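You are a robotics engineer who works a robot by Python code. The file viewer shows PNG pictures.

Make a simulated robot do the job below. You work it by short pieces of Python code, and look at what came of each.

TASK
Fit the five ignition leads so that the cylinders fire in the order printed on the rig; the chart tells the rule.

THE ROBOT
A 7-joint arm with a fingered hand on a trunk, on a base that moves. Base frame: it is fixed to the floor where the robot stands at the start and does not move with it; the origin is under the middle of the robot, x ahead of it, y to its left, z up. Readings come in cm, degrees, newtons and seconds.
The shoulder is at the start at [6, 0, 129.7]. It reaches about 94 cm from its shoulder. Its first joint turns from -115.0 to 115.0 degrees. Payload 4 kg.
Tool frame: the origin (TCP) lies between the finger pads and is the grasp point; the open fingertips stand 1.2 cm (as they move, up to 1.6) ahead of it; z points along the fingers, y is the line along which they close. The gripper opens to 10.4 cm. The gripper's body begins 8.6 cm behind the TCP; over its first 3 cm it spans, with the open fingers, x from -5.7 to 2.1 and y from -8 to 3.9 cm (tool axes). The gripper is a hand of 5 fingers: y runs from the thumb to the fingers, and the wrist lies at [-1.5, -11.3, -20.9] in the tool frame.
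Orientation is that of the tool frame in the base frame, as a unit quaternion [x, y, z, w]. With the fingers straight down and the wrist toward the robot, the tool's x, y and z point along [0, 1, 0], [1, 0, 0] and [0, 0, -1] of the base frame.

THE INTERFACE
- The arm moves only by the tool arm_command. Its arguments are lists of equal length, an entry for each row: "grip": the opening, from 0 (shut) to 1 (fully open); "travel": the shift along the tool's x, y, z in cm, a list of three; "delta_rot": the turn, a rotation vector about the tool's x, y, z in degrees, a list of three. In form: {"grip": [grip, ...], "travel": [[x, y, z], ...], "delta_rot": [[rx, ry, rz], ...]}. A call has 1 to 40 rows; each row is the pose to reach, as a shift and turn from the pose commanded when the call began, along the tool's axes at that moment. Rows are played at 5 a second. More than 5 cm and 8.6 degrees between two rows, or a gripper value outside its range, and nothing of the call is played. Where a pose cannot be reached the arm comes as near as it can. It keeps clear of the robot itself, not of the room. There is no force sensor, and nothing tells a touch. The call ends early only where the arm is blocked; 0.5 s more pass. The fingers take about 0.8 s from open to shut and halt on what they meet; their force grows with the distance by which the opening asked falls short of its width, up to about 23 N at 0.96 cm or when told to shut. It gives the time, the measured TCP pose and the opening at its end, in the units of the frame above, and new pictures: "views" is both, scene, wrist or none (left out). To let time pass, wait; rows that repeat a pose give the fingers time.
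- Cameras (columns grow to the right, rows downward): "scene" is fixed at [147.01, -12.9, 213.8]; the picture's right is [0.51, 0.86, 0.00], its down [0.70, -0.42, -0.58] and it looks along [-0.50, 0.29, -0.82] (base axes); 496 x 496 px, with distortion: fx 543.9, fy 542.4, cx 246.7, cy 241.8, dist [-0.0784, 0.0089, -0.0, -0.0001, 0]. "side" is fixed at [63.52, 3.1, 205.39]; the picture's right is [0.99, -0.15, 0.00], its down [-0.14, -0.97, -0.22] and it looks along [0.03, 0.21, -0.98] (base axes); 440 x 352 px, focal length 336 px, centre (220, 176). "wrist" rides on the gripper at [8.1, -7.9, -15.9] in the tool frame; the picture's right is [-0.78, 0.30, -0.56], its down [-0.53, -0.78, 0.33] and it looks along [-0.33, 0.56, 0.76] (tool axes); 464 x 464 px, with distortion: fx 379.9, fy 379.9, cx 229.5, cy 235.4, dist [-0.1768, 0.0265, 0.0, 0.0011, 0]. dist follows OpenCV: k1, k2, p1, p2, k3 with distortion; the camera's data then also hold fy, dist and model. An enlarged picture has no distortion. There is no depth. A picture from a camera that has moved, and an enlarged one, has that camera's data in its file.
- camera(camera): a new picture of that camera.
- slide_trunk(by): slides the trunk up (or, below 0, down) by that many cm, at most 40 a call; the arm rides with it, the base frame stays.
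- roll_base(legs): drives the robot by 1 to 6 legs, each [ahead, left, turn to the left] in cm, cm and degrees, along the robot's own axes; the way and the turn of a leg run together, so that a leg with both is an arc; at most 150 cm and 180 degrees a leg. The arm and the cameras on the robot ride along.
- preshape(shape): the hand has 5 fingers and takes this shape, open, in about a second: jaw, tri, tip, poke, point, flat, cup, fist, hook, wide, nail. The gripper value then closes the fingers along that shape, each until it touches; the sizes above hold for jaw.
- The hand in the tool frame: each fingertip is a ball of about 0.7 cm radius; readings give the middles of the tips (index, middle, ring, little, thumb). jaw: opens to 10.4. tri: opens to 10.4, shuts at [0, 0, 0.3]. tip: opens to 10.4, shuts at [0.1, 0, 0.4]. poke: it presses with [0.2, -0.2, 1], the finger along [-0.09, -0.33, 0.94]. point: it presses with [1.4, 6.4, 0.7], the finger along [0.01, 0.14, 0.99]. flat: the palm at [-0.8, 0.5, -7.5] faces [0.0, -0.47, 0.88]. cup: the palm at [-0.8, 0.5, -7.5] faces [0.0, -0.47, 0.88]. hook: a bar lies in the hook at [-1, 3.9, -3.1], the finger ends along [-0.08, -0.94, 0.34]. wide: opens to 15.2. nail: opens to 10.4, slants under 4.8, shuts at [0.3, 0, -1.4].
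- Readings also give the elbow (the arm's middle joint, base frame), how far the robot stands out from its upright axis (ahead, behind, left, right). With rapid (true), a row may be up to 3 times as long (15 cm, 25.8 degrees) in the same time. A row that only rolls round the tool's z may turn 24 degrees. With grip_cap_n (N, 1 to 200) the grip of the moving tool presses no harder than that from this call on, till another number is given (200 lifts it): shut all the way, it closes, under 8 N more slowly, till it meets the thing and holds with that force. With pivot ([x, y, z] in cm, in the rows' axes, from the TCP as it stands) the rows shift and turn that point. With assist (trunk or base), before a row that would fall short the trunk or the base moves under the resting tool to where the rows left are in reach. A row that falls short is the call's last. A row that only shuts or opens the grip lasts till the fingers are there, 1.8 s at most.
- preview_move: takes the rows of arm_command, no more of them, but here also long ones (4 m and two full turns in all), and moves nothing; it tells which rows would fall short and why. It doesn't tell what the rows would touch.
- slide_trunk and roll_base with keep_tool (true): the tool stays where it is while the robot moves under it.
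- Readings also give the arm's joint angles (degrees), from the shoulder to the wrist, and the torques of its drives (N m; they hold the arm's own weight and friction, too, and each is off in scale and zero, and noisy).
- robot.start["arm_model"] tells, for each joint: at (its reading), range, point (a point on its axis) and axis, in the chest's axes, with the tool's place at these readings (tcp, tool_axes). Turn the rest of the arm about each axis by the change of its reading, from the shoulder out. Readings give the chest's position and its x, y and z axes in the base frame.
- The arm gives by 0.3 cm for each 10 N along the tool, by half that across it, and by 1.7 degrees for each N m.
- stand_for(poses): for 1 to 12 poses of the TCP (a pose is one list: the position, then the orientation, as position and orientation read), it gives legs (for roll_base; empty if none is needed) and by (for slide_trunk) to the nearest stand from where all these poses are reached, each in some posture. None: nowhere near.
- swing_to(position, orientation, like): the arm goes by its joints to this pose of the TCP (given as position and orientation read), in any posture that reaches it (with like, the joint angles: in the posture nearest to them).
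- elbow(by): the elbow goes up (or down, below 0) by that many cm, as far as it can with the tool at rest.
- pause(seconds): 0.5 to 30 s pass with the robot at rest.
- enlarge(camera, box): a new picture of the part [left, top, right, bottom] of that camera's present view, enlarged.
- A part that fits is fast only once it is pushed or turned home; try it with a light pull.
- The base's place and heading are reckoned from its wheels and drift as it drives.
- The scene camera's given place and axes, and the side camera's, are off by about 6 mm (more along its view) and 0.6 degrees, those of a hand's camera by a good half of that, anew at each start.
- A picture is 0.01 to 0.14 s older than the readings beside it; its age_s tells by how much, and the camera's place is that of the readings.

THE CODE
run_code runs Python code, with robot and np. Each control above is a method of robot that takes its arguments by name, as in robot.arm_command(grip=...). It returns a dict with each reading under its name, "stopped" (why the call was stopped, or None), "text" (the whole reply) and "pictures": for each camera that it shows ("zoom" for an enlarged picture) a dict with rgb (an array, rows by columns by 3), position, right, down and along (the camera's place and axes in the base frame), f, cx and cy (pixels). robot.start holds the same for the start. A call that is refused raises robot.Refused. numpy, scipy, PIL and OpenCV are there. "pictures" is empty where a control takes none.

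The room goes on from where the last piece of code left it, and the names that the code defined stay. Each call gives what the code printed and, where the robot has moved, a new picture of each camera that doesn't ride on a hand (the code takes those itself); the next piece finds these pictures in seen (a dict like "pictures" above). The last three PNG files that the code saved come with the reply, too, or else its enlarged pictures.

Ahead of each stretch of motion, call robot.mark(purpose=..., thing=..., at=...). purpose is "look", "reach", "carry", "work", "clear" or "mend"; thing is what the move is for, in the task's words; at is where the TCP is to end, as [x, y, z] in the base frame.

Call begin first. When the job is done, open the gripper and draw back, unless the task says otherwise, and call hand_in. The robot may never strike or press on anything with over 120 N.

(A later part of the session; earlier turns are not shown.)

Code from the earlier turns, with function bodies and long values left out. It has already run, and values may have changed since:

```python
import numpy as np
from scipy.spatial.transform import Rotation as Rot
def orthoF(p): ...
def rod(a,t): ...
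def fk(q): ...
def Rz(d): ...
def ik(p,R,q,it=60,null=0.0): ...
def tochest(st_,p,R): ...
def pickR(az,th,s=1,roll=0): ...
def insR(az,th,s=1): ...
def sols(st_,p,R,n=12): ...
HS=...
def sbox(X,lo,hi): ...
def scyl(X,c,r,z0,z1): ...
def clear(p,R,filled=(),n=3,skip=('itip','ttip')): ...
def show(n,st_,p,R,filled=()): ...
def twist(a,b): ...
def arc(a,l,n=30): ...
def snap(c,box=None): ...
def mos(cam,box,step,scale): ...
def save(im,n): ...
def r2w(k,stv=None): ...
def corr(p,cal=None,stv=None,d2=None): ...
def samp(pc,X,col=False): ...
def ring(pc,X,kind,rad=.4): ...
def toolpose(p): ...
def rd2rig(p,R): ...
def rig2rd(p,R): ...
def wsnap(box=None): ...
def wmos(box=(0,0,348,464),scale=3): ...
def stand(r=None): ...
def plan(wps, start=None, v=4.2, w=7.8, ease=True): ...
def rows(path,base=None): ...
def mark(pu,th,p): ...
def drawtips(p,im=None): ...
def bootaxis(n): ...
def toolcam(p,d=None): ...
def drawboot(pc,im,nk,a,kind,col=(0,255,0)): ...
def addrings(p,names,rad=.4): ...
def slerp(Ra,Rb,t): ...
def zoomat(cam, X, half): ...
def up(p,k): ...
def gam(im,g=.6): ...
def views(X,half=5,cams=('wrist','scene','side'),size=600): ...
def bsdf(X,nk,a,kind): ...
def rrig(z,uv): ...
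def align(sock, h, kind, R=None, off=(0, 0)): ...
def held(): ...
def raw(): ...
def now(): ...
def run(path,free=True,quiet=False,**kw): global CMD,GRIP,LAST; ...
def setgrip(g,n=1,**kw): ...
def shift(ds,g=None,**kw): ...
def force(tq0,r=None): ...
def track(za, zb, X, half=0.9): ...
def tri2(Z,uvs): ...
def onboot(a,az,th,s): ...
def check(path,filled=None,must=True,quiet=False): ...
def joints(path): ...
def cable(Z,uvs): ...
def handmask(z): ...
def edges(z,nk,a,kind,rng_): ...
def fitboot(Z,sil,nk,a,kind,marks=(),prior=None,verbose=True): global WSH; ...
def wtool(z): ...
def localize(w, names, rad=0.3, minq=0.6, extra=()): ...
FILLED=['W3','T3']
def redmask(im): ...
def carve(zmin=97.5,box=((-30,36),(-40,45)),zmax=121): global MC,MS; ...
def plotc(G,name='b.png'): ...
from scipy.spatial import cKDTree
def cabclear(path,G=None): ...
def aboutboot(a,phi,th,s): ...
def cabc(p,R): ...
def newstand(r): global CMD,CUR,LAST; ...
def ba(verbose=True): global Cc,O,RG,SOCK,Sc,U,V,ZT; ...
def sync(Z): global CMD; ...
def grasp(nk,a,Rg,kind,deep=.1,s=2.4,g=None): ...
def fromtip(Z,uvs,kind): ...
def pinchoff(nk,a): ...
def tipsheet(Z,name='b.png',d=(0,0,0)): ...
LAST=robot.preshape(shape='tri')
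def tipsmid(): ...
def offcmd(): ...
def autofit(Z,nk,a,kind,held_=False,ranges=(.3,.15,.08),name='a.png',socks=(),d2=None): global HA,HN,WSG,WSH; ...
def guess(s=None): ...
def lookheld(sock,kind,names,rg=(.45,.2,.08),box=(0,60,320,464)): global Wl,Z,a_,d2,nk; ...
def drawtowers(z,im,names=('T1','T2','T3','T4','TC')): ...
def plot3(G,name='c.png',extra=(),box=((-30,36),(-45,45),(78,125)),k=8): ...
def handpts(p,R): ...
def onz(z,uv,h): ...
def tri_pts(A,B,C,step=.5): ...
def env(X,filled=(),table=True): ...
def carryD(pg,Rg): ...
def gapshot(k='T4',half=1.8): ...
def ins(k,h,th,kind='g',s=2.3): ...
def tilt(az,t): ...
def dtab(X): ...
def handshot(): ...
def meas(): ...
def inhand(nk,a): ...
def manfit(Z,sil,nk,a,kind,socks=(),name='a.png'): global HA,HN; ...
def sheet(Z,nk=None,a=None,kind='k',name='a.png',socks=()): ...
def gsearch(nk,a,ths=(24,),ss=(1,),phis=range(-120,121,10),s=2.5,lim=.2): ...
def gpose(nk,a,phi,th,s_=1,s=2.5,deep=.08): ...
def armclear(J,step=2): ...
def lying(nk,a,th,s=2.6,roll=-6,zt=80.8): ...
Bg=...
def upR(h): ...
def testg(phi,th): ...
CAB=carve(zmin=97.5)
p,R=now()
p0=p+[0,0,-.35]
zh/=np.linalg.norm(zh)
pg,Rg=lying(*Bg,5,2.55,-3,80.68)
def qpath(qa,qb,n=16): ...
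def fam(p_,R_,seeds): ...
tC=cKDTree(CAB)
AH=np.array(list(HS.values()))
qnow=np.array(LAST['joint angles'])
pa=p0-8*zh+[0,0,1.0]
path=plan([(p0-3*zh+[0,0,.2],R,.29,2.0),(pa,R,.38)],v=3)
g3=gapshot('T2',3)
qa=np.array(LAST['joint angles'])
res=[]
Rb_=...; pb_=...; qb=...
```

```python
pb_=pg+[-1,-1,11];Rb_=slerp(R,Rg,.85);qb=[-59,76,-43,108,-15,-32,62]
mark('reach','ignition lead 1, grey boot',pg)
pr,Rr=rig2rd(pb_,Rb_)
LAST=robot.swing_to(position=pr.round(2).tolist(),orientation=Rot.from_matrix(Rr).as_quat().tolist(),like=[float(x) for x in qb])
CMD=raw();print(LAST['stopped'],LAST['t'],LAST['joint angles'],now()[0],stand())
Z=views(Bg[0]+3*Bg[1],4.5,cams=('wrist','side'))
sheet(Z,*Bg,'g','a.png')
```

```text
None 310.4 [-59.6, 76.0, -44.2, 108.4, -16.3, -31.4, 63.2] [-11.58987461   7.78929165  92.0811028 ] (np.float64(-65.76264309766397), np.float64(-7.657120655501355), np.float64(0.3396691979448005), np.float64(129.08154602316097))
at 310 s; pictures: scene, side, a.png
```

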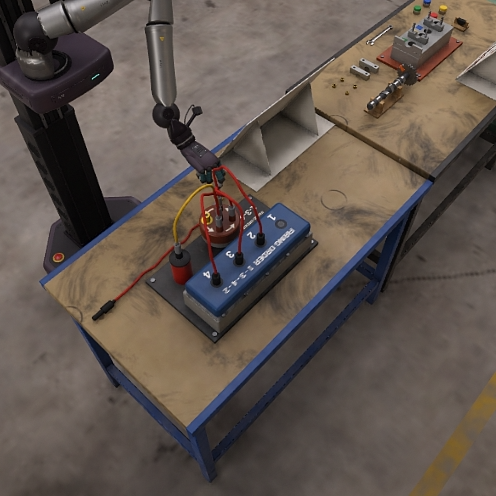

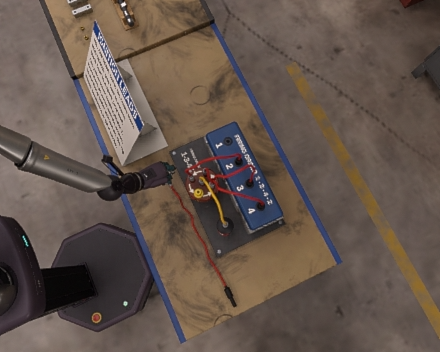

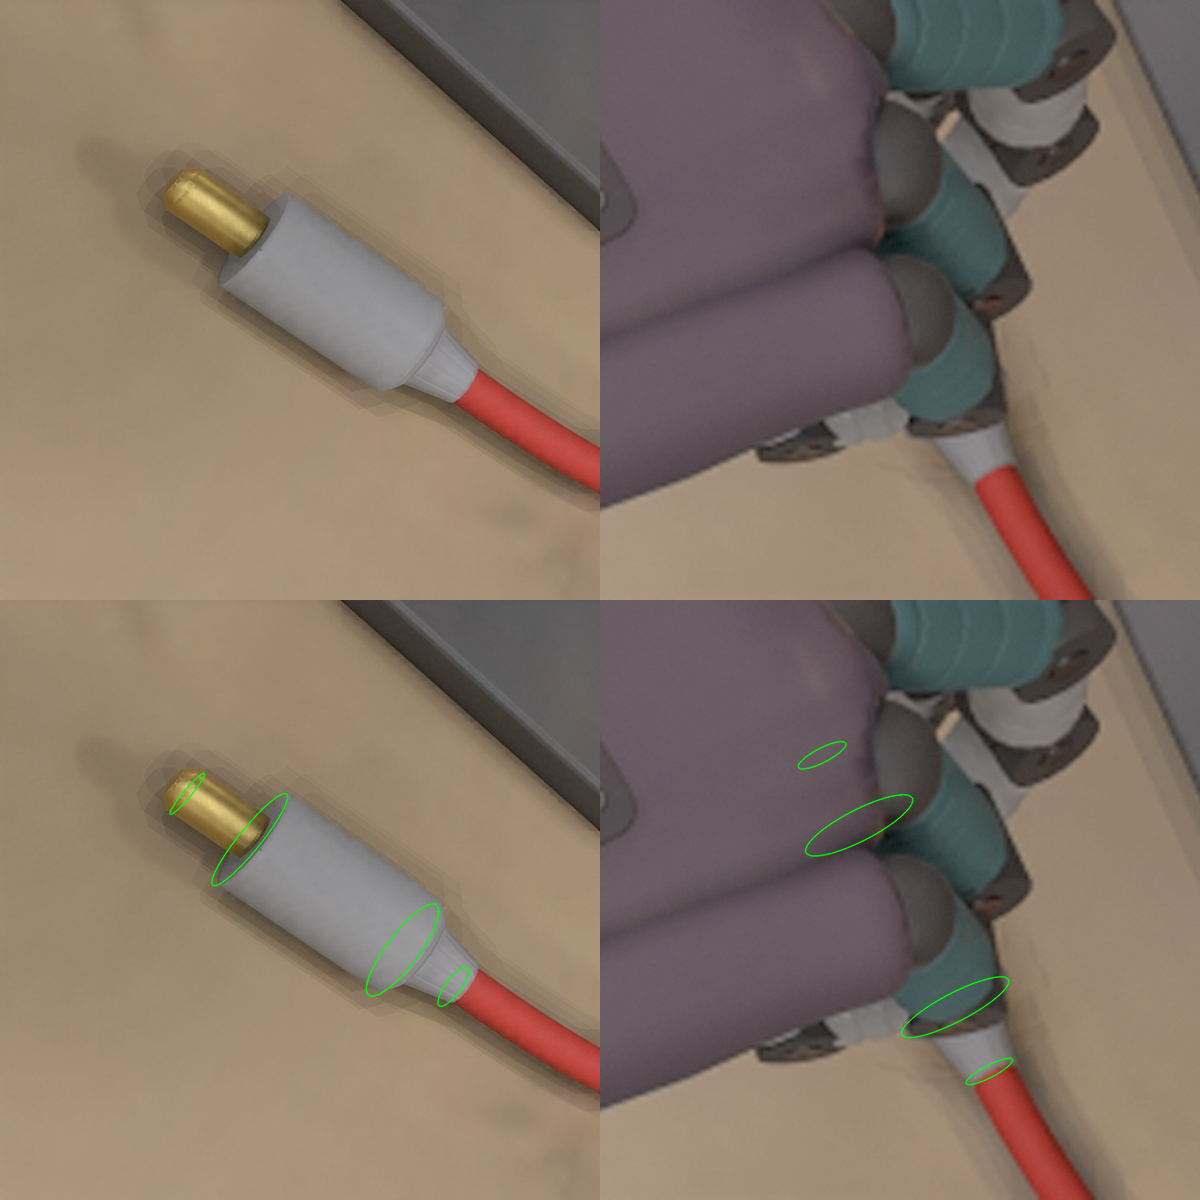

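```python
zw=Z['wrist']
def onzr(z,uv,h):
    o,d=rrig(z,uv);return o+d*(h-o[2])/d[2]
n1=onzr(zw,(467,386),80.83);t1=onzr(zw,(170,177),80.83)
print(n1,t1,np.linalg.norm(t1-n1), onzr(Z['side'],(995-600,474),80.83))
a1=(t1-n1)/np.linalg.norm(t1-n1)
sil={'wrist':edges(zw,n1,a1,'g',.2)}
nk,a=fitboot({'wrist':zw},sil,n1,a1,'g',prior=lambda n,b,sh:np.r_[(n[2]-80.84)/.01,b[2]/.01,sh/.01],verbose=False)
print(nk,a);Bg=(nk.copy(),a.copy())
sheet(Z,nk,a,'g','a.png')
# plate edge as the hand camera sees it
print([onzr(zw,uv,81.0).round(2) for uv in ((372,0),(600,200))],[onzr(zw,uv,79.95).round(2) for uv in ((342,0),(600,232))])
```

```text
[-10.45263234   6.10476934  80.83      ] [-10.93165328  12.27262312  80.83      ] 6.186427183682882 [-10.52347283   6.22085353  80.83      ]
[-10.42800514   6.13062065  80.83869109] [-0.09051541  0.99589401 -0.00144508]
[array([-6.05, 11.59, 81.  ]), array([-5.96,  5.81, 81.  ])] [array([-5.79, 11.86, 79.95]), array([-5.82,  5.07, 79.95])]
at 310 s; pictures: a.png
```

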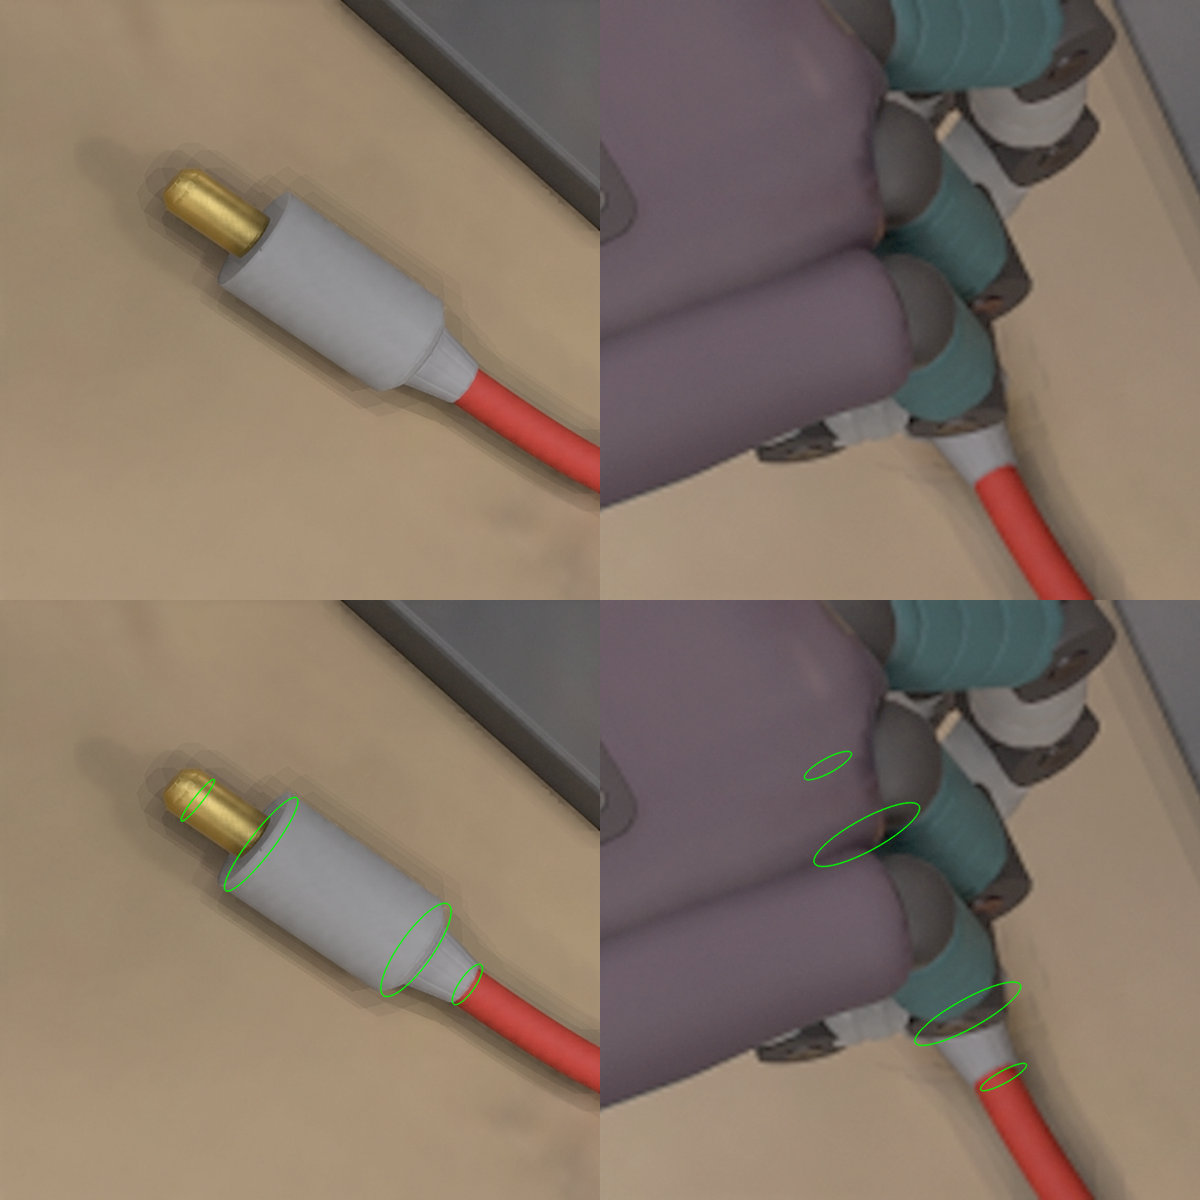

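```python
Bg=(np.array([-10.46,6.2,80.84]),Bg[1]*[1,1,0]/np.linalg.norm(Bg[1][:2]))
pg,Rg=lying(*Bg,4,2.6,-2,80.70)
GRIP=.38
path=plan([(pg+[0,0,4],Rg,.36,2.6),(pg+[0,0,1.2],Rg,.33,1.4),(pg,Rg,.31,.7)],v=3)
mark('reach','ignition lead 1, grey boot',pg)
check(path)
TQa=np.array(LAST['joint torques'])
run(path,free=False)
Z=views(Bg[0]+3*Bg[1],4.5,cams=('wrist','side'))
sheet(Z,*Bg,'g','a.png')
```

```text
tips z [80.79 80.7  80.8  80.82 80.71 80.7 ]
9 rows; clearance [(1.5, 'plate', 'mD', 8), (1.6, 'plate', 'mD', 7)] | every row is in reach
t 312.5 at [-10.72   8.95  81.33] err [-0.01  0.14  0.23] [ 0.27 -0.3   0.33] w 3.12 tips [0.76, 2.28, 0.38] [0.02, -2.38, 0.39] q [-49, 88, -35, 94, -14, -33, 67] tq [-0.82, -17.64, -4.67, 0.09, 0.18, -0.21, 0.03]
at 312 s; pictures: scene, side, a.png
```

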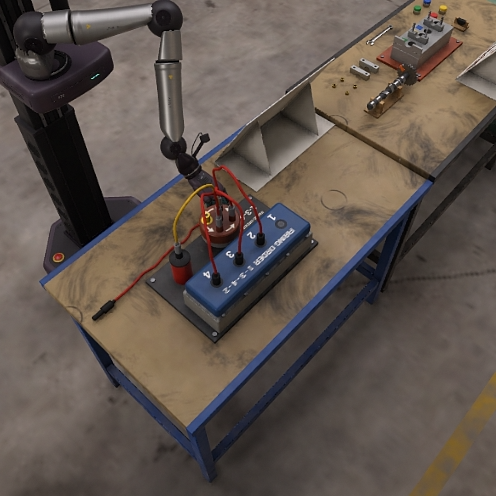

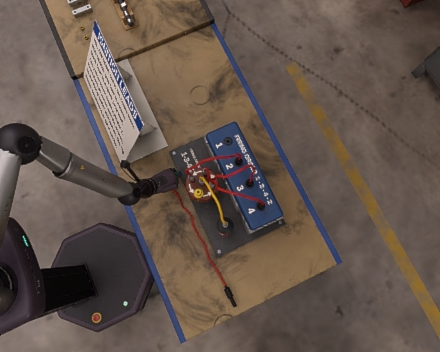

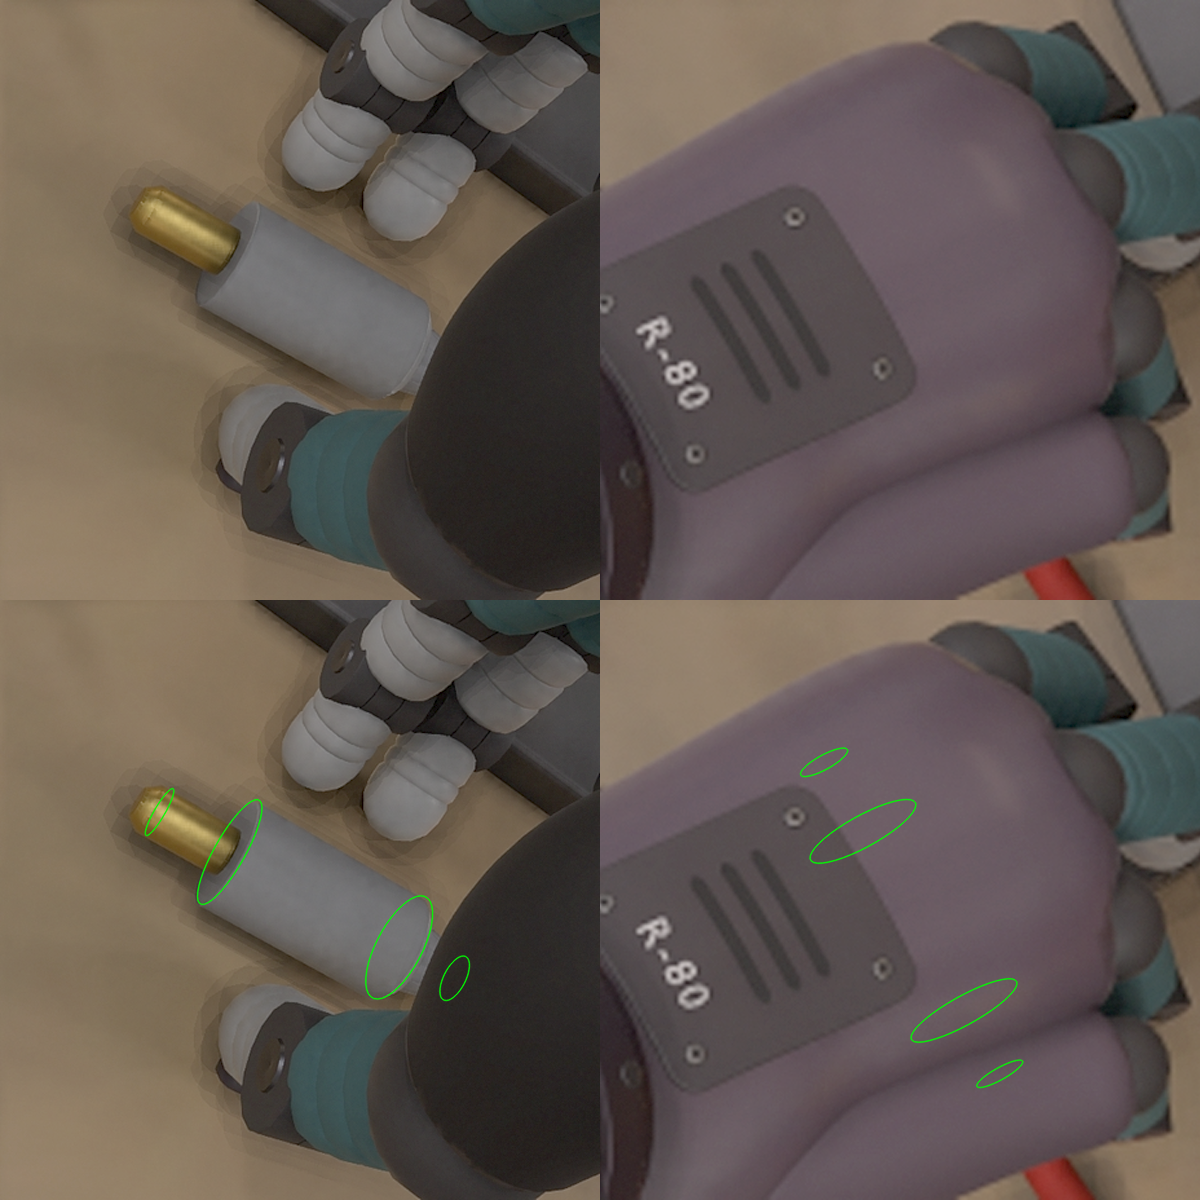

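```python
TQ0=np.array(LAST['joint torques'])
p,R=now()
run([(p+[0,-.1,-.26],R,.25),(p+[0,-.1,-.26],R,0)],free=False)
print(force(TQ0))
Z=views(Bg[0]+3*Bg[1],4.5,cams=('wrist',))
zw=Z['wrist']
sil={'wrist':edges(zw,*Bg,'g',.25)}
nk,a=fitboot({'wrist':zw},sil,*Bg,'g',prior=lambda n,b,sh:np.r_[(n[2]-80.84)/.05,b[2]/.02,sh/.01],verbose=False)
print(nk,a);inhand(nk,a)
sheet(Z,nk,a,'g','a.png');h0=handshot()
```

```text
t 313.9 at [-10.71   8.92  81.  ] err [0.   0.21 0.16] [ 0.3  -0.38  0.29] w 2.05 tips [0.8, 1.57, 0.31] [0.13, -0.98, 0.08] q [-49, 90, -36, 93, -14, -33, 68] tq [-1.43, -16.11, -3.82, 1.25, -0.07, 0.02, 0.03]
[ 2.9  0.4 -0.1]
[-10.35704332   6.18939559  80.84875214] [-0.0832558   0.99652264 -0.00333188]
i s 3.38 dist 1.45 beyond 0.25 | m s 1.60 dist 1.56 beyond 0.29 | t s 2.68 dist 1.12 beyond 0.07 | theta 4.2 lat 0.4
at 314 s; pictures: scene, side, a.png
```

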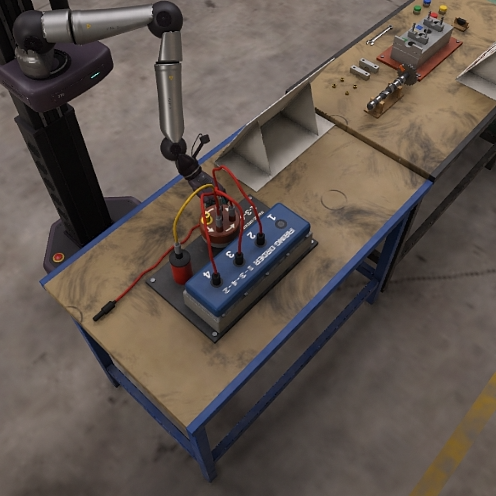

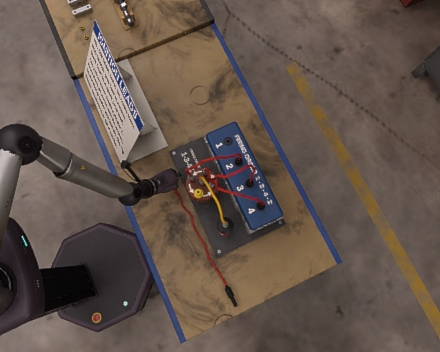

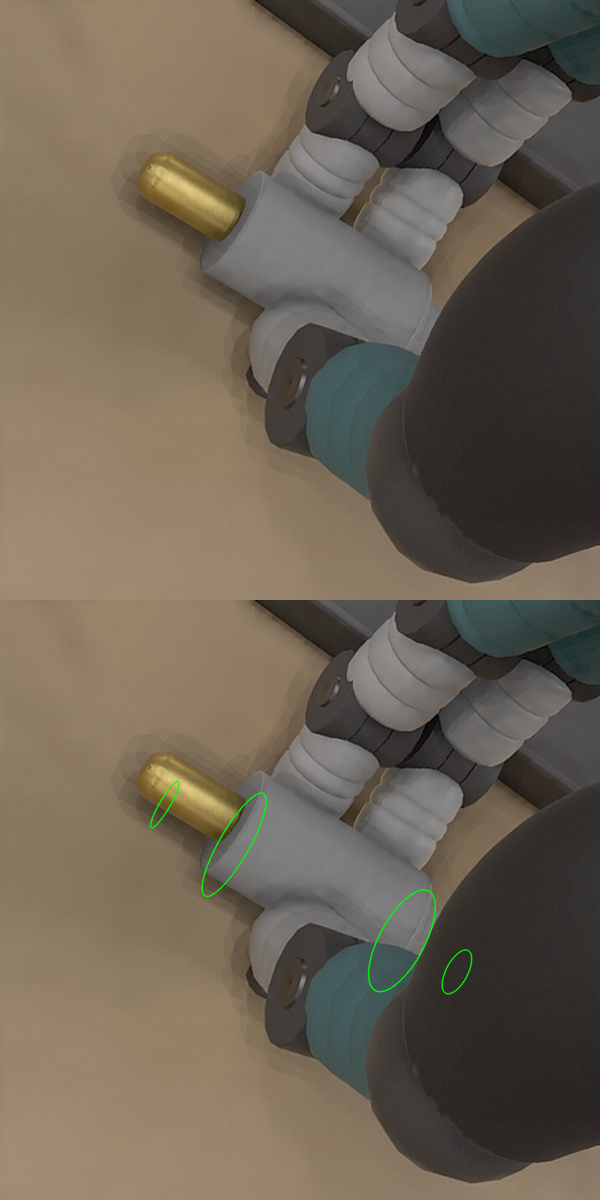

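```python
t1=onz(zw,(146,163),80.85);f1=onz(zw,(236,221),80.85);print(t1,f1)
a1=Bg[1];n1=f1-4.35*a1
for rg in (.25,.12):
    sil={'wrist':edges(zw,n1,a1,'g',rg)}
    n1,a1=fitboot({'wrist':zw},sil,n1,a1,'g',prior=lambda n,b,sh:np.r_[(n[2]-80.84)/.05,b[2]/.02,sh/.01],verbose=False)
print(n1,a1);inhand(n1,a1);print(LAST['fingertips'],LAST['gripper_width'])
sheet(Z,n1,a1,'g','a.png')
```

```text
[-10.42709401  12.33523498  80.85      ] [-10.37259471  10.65655107  80.85      ]
[-10.11194993   6.37006593  80.82520064] [-0.06317605  0.99799447 -0.00397832]
i s 3.24 dist 1.12 beyond 0.21 | m s 1.46 dist 1.27 beyond 0.26 | t s 2.49 dist 1.43 beyond 0.03 | theta 4.3 lat 1.6
[[0.8, 1.57, 0.31], [-0.98, 1.67, 0.22], [-2.48, -0.59, -6.37], [-3.54, -0.75, -6.91], [0.13, -0.98, 0.08]] 2.05
at 314 s; pictures: a.png
```

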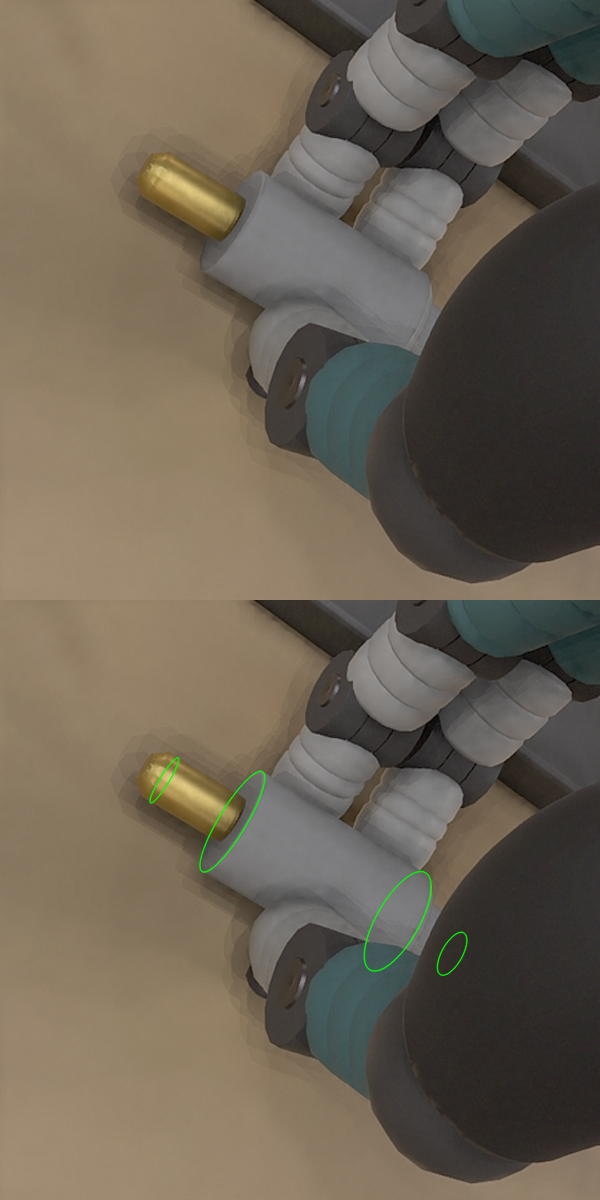

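```python
p,R=now();HN,HA=R.T@(n1-p),R.T@a1
def bootpose(X,az,pitch,roll_,s=2.5):
    # tool pose with the held boot's point s at X, heading az, tip raised by pitch, hand rolled
    a0=R@HA;az0=np.degrees(np.arctan2(a0[1],a0[0]));Rn=Rz(az-az0)@R;a_=Rn@HA
    Rn=rod(a_,np.radians(roll_))@Rn;c=np.cross(a_,[0,0,1]);c/=np.linalg.norm(c)
    Rn=rod(c,np.radians(pitch))@Rn
    return np.array(X)-Rn@(HN+s*HA),Rn
for pit in (0,4,8):
    ps,Rs=bootpose([-5.4,13.2,81.9+1.4*np.sin(np.radians(pit))],91,pit,-24)
    pm,Rm_=bootpose([-8.4,10.6,83.2],92,pit*.6,-17)
    pn,Rn_=bootpose([-5.7,12.9,82.9],91,pit,-24)
    path=plan([(p+[0,0,1],R,0,1.2),(pm,Rm_,0,1.8),(pn,Rn_,0,1.6),(ps,Rs,0,.6)],w=6)
    print(pit,len(path),[clear(a_,b_,FILLED,5,skip=()) for a_,b_,_ in path[-1:]],min([x for a_,b_,_ in path for x in clear(a_,b_,FILLED,8) if x[1]=='chart']))
    print((Rs@HA).round(2),Rs[:,2].round(2))
```

```text
0 10 [[(-0.2, 'table', 'ttip'), (0.3, 'plate', 'itip'), (2.6, 'chart', 'cam'), (3.2, 'dist', 'lP'), (4.6, 'T2', 'lP')]] (2.6, 'chart', 'cam')
[-0.02  1.   -0.  ] [ 0.43  0.08 -0.9 ]
4 10 [[(-0.1, 'table', 'ttip'), (0.5, 'plate', 'itip'), (2.9, 'dist', 'lP'), (3.1, 'chart', 'cam'), (4.3, 'T2', 'lP')]] (3.1, 'chart', 'cam')
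[-0.02  1.    0.07] [ 0.43  0.14 -0.89]
8 10 [[(-0.0, 'table', 'ttip'), (0.6, 'plate', 'itip'), (2.7, 'dist', 'lP'), (3.8, 'chart', 'cam'), (4.0, 'T2', 'lP')]] (3.8, 'chart', 'cam')
[-0.02  0.99  0.14] [ 0.43  0.2  -0.88]
at 314 s; pictures: none, as the robot has not moved
```

```python
pit=2
ps,Rs=bootpose([-5.45,13.2,81.92],91,pit,-24)
pm,Rm_=bootpose([-8.4,10.6,83.1],92,pit*.6,-16)
pn,Rn_=bootpose([-5.8,12.9,82.8],91,pit,-24)
path=plan([(p+[0,0,1],R,0,1.2),(pm,Rm_,0,1.8),(pn,Rn_,0,1.6),(ps,Rs,0,.6)],w=6)
mark('carry','ignition lead 1, grey boot onto the plate edge for a deeper grip',ps)
check(path)
run(path,free=False)
print(force(TQ0))
nk,a=held()
Z=views(nk+3*a,4.5)
h1=handshot();save(np.hstack([h0,h1]),'b.png')
sheet(Z,nk,a,'g','a.png')
```

```text
10 rows; clearance [(1.1, 'table', 'tIP', 9), (1.2, 'table', 'tIP', 8)] | every row is in reach
t 316.4 at [-6.   13.28 82.01] err [-0.14  0.21  0.26] [ 0.47 -0.27  0.1 ] w 1.94 tips [0.8, 1.57, 0.31] [0.09, -1.08, 0.05] q [-63, 103, -42, 87, 32, -40, 53] tq [-1.26, -17.13, -4.89, 0.77, -0.1, -0.56, 0.0]
[ 3.4 -0.  -2.7]
at 316 s; pictures: scene, side, b.png, a.png
```

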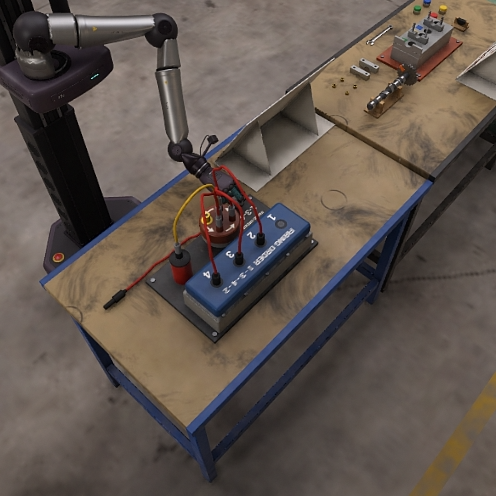

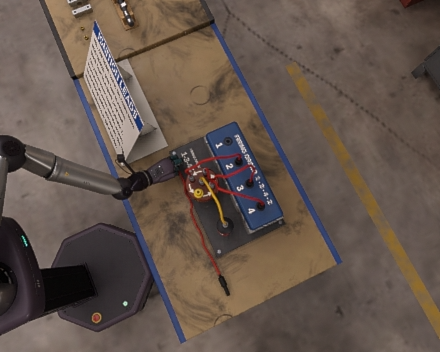

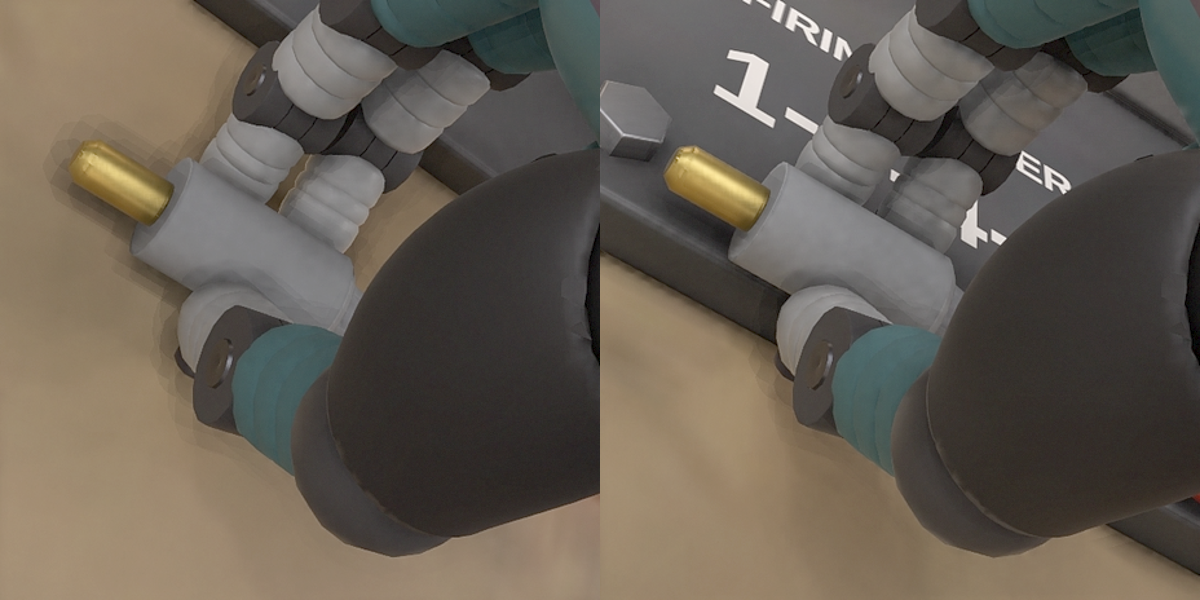

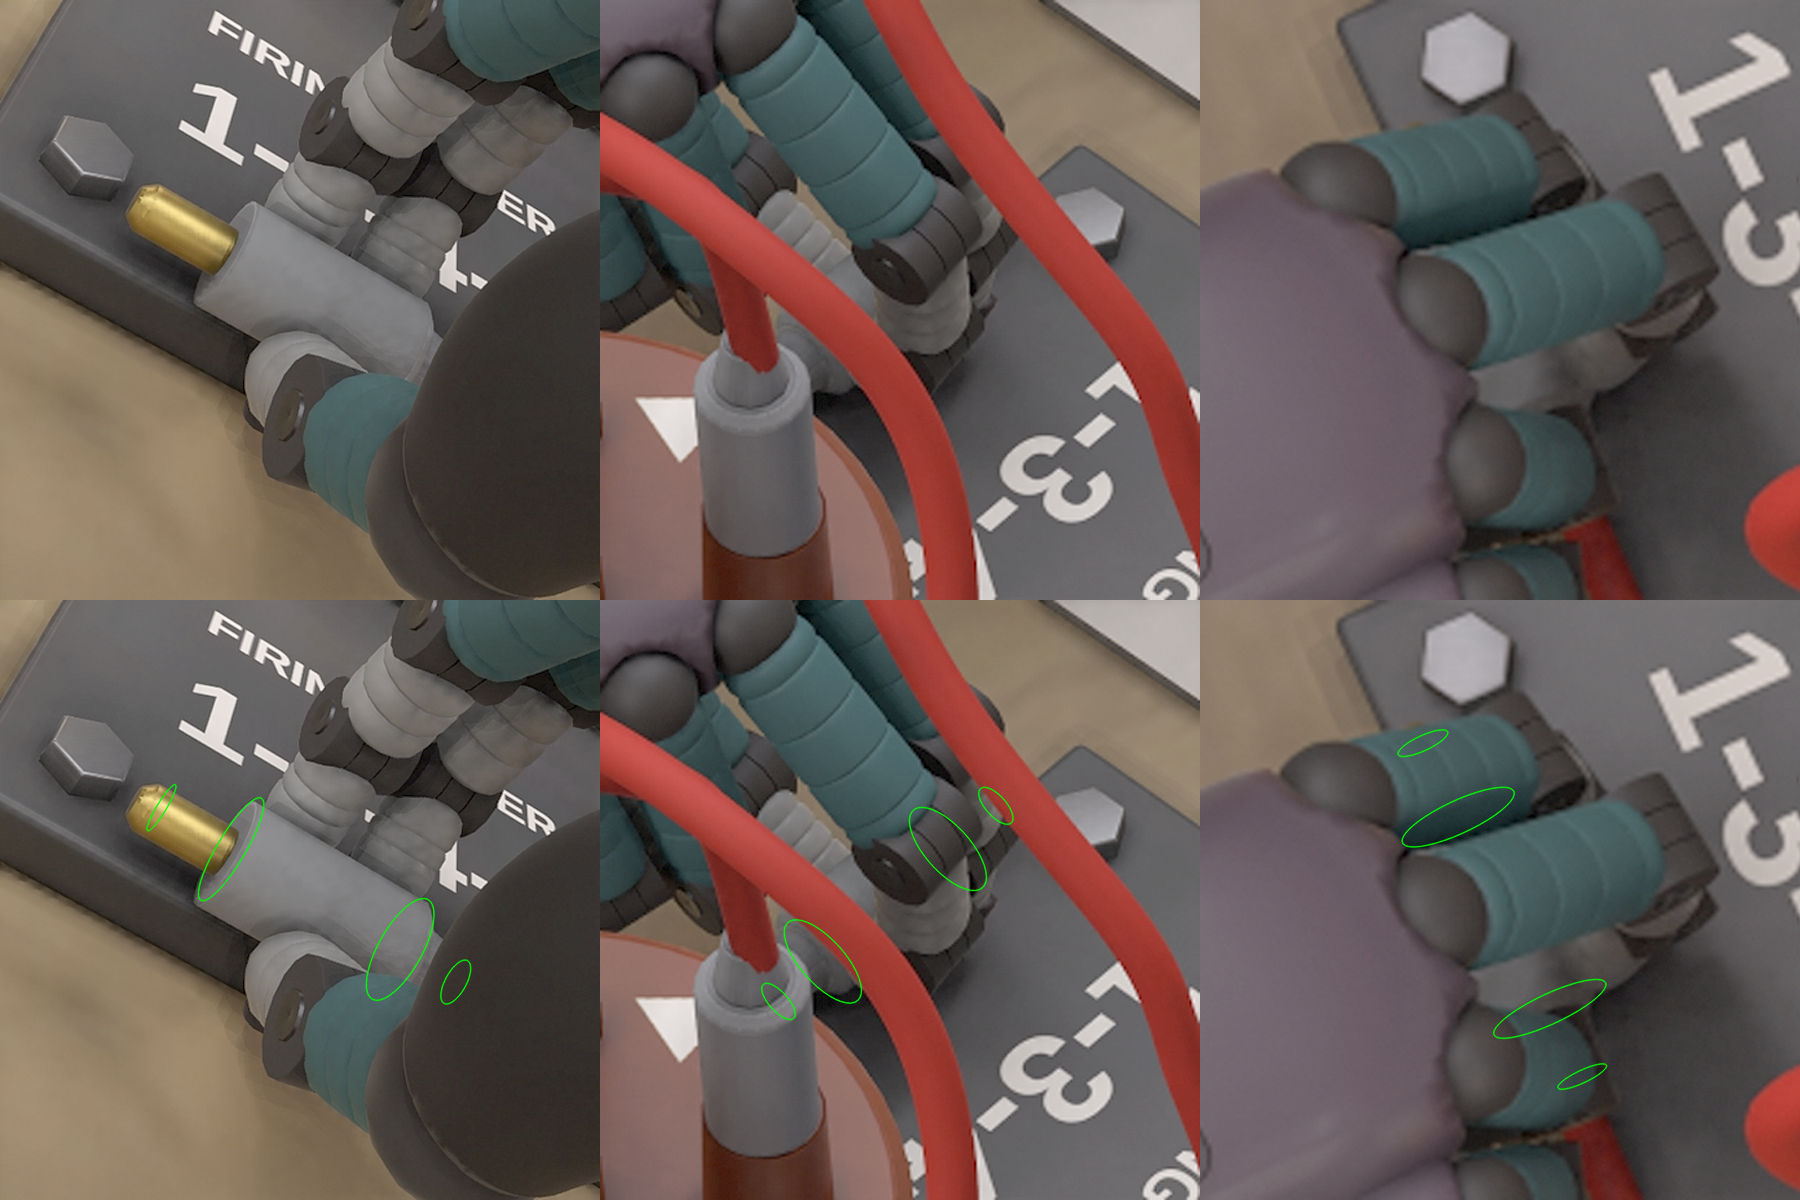

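```python
zw=Z['wrist']
print('edge top',[onz(zw,uv,81.0).round(2) for uv in ((0,207),(190,308))],'edge foot',[onz(zw,uv,79.95).round(2) for uv in ((0,265),(240,392))],'bolt',onz(zw,(88,143),81.63).round(2))
pw,Rw=wtool(zw);ti,tt=tipsmid()
nk,a=held()
for rg in (.2,.1):
    sil={'wrist':edges(zw,nk,a,'g',rg)}
    n0,a0=held()
    nk,a=fitboot({'wrist':zw},sil,nk,a,'g',prior=lambda n,b,sh:np.r_[(n-n0)@(n0-rrig(zw,(300,300))[0])/20/.05,(b-a0)/.05,sh/.01],verbose=False)
print(nk,a,nk+2.5*a);inhand(nk,a)
T=np.array(LAST['fingertips'])[[0,1,4]];print(pw+T@Rw.T)
zz=views(nk+4*a+[-.4,0,-.8],2.2,cams=('wrist',),size=900)['wrist'];save(gam(zz['rgb']),'a.png')
```

```text
edge top [array([-6.09, 18.33, 81.  ]), array([-6.  , 15.09, 81.  ])] edge foot [array([-6.02, 17.85, 79.95]), array([-5.95, 13.56, 79.95])] bolt [-4.49 17.65 81.63]
[-5.42681685 10.73223885 81.81134496] [-0.033347    0.99911578  0.02560551] [-5.51018434 13.2300283  81.87535873]
i s 3.19 dist 1.20 beyond 0.20 | m s 1.43 dist 1.17 beyond 0.23 | t s 2.44 dist 1.46 beyond -0.01 | theta 4.2 lat 0.6
[[-4.4686081  14.18960458 82.48630912]
 [-4.43107343 12.42911968 82.38391744]
 [-6.90206807 13.38155893 81.47658896]]
at 316 s; pictures: a.png
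```

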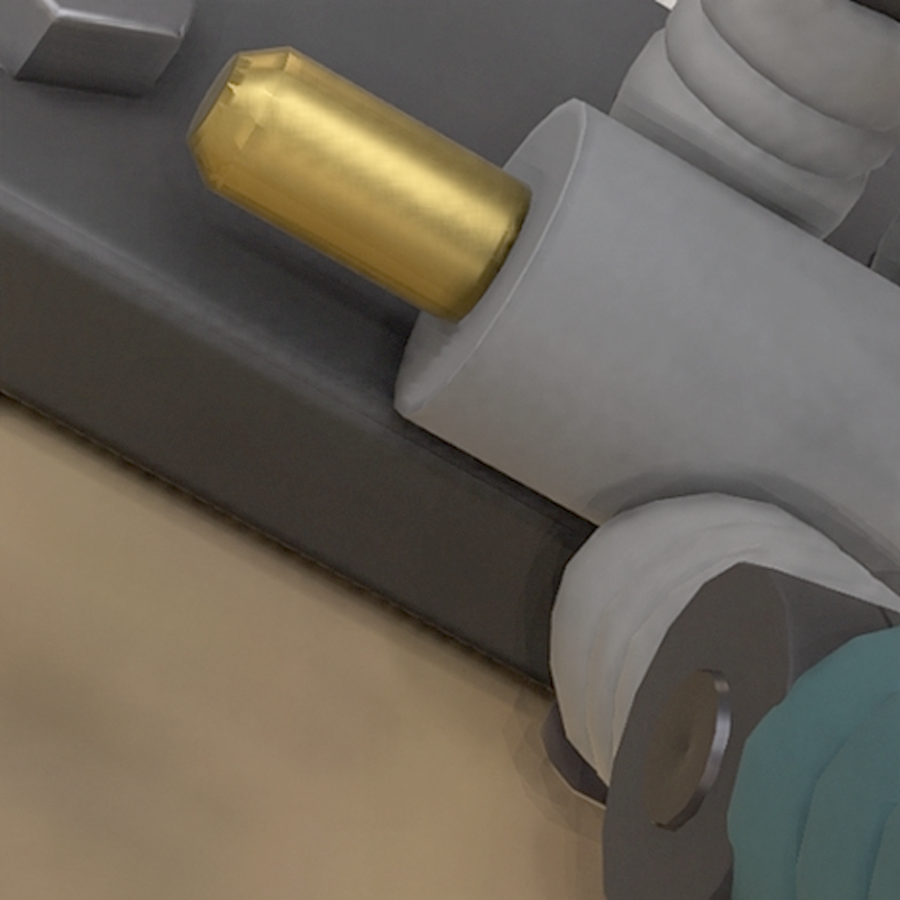

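```python
pm_,Rm2=rd2rig(*raw());pc,Rc=now();e=pm_-pc;Re_=Rm2@Rc.T
print(e,pw-pm_)
Bn=(nk.copy(),a.copy())
Rf=pickR(91.5,23,1,-28);X=np.array([-5.6,13.3,81.9])
pf=X-Rf@[.2,.12,-.08]
T=np.array([[.85,1.35,.42],[-.92,1.3,.38],[0,-1.25,.15],[.85,1.85,.42],[-.92,1.85,.4],[0,-1.9,.3]])
print((pf+T@Rf.T).round(2),clear(pf,Rf,FILLED,5,skip=()))
pfc=pf-e;Rfc=Re_.T@Rf
path=[(pc,Rc,.215)]+[(pc+(pfc-pc)*t,slerp(Rc,Rfc,t),.215) for t in (.3,.65,.9,1)]
mark('reach','ignition lead 1, deeper grip on the grey boot',pf)
check(path)
TQ0=np.array(LAST['joint torques'])
run(path,free=False);print(force(TQ0))
Z=views(Bn[0]+3*Bn[1],4.5,cams=('wrist','scene'))
sheet(Z,*Bn,'g','a.png')
```

```text
[-0.13527448  0.20592475  0.25735571] [ 0.05163571  0.03353599 -0.01998515]
[[-4.44 14.12 82.3 ]
 [-4.13 12.49 81.69]
 [-6.67 13.18 81.  ]
 [-4.   14.14 82.53]
 [-3.64 12.51 81.94]
 [-7.18 13.22 80.57]] [(-0.3, 'table', 'ttip'), (0.6, 'plate', 'ttip'), (1.6, 'dist', 'lM'), (2.9, 'T2', 'lM'), (6.5, 'TC', 'lM')]
5 rows; clearance [(0.6, 'table', 'tIP', 3), (0.6, 'table', 'tIP', 4)] | every row is in reach
t 318.1 at [-5.75 13.1  81.74] err [-0.26  0.16  0.28] [ 0.25 -0.25  0.06] w 2.51 tips [0.67, 1.63, 0.34] [-0.03, -1.26, 0.17] q [-52, 105, -38, 84, 19, -60, 64] tq [-0.95, -14.99, -4.44, 1.41, 0.06, 0.01, 0.03]
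[-0.4  1.3  1.6]
at 318 s; pictures: scene, side, a.png
```

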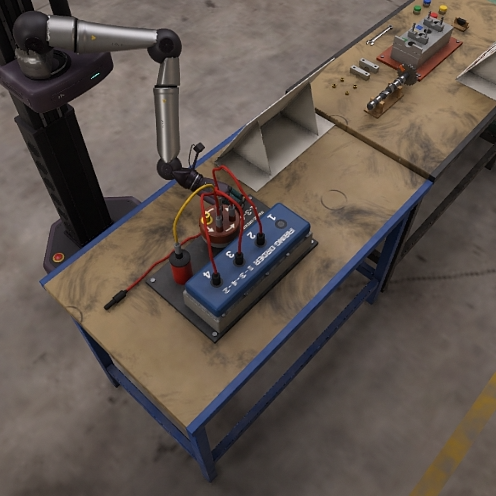

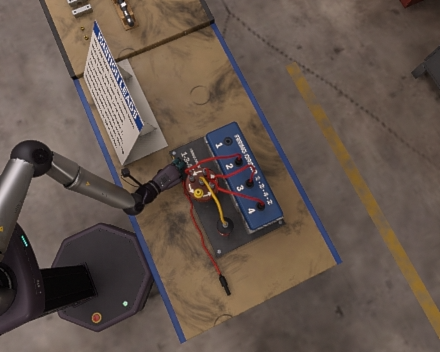

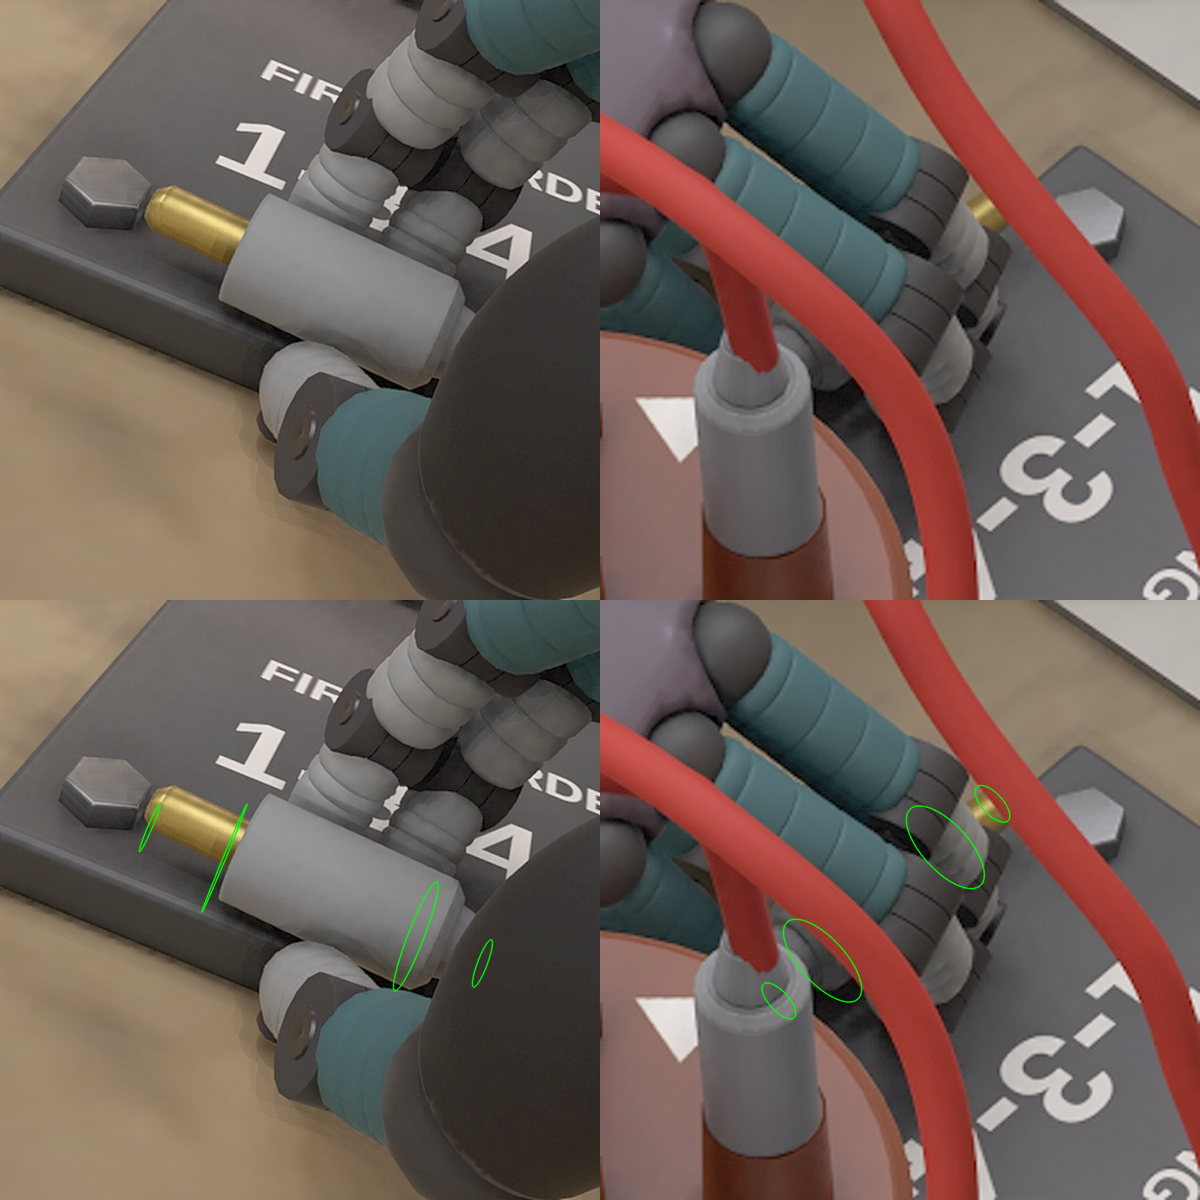

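```python
def inhand2(nk,a,zw):
    p,R=wtool(zw);n=R.T@(nk-p);b=R.T@a;T=np.array(LAST['fingertips'])[[0,1,4]]
    for nm,t in zip('imt',T):
        s=(t-n)@b;o=t-n-s*b;m=np.cross([0,1,0],b);m*=np.sign(m[2])/np.linalg.norm(m);print(nm,'s %.2f dist %.2f beyond %.2f'%(s,np.linalg.norm(o),o@m),end=' | ')
    print('theta %.1f'%np.degrees(np.arcsin(b[2])),'lat %.1f'%np.degrees(np.arcsin(b[1])))
zw=Z['wrist']
f1=onz(zw,(241,246),81.9);t1=onz(zw,(146,203),81.9);r1=onz(zw,(437,331),81.9);print(f1,t1,r1)
a1=(t1-r1)/np.linalg.norm(t1-r1);n1=f1-4.35*a1
for rg in (.2,.1):
    sil={'wrist':edges(zw,n1,a1,'g',rg)}
    n1,a1=fitboot({'wrist':zw},sil,n1,a1,'g',prior=lambda n,b,sh:np.r_[(n[2]+2.5*b[2]-81.9)/.05,b[2]/.03,sh/.01],verbose=False)
print(n1,a1);inhand2(n1,a1,zw);print(LAST['fingertips'])
sheet(Z,n1,a1,'g','a.png')
```

```text
[-5.10078028 14.92578494 81.9       ] [-4.99640801 16.59722388 81.9       ] [-5.22299897 11.5523992  81.9       ]
[-5.79875981 10.51563788 82.19327299] [0.0649478  0.99785355 0.00837091]
i s 3.44 dist 1.36 beyond 0.37 | m s 2.02 dist 1.70 beyond 0.88 | t s 2.49 dist 1.59 beyond 0.51 | theta 24.7 lat 4.9
[[0.67, 1.63, 0.34], [-0.84, 1.65, 0.2], [-2.47, -0.36, -6.58], [-3.63, -0.52, -6.94], [-0.03, -1.26, 0.17]]
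at 318 s; pictures: a.png
```

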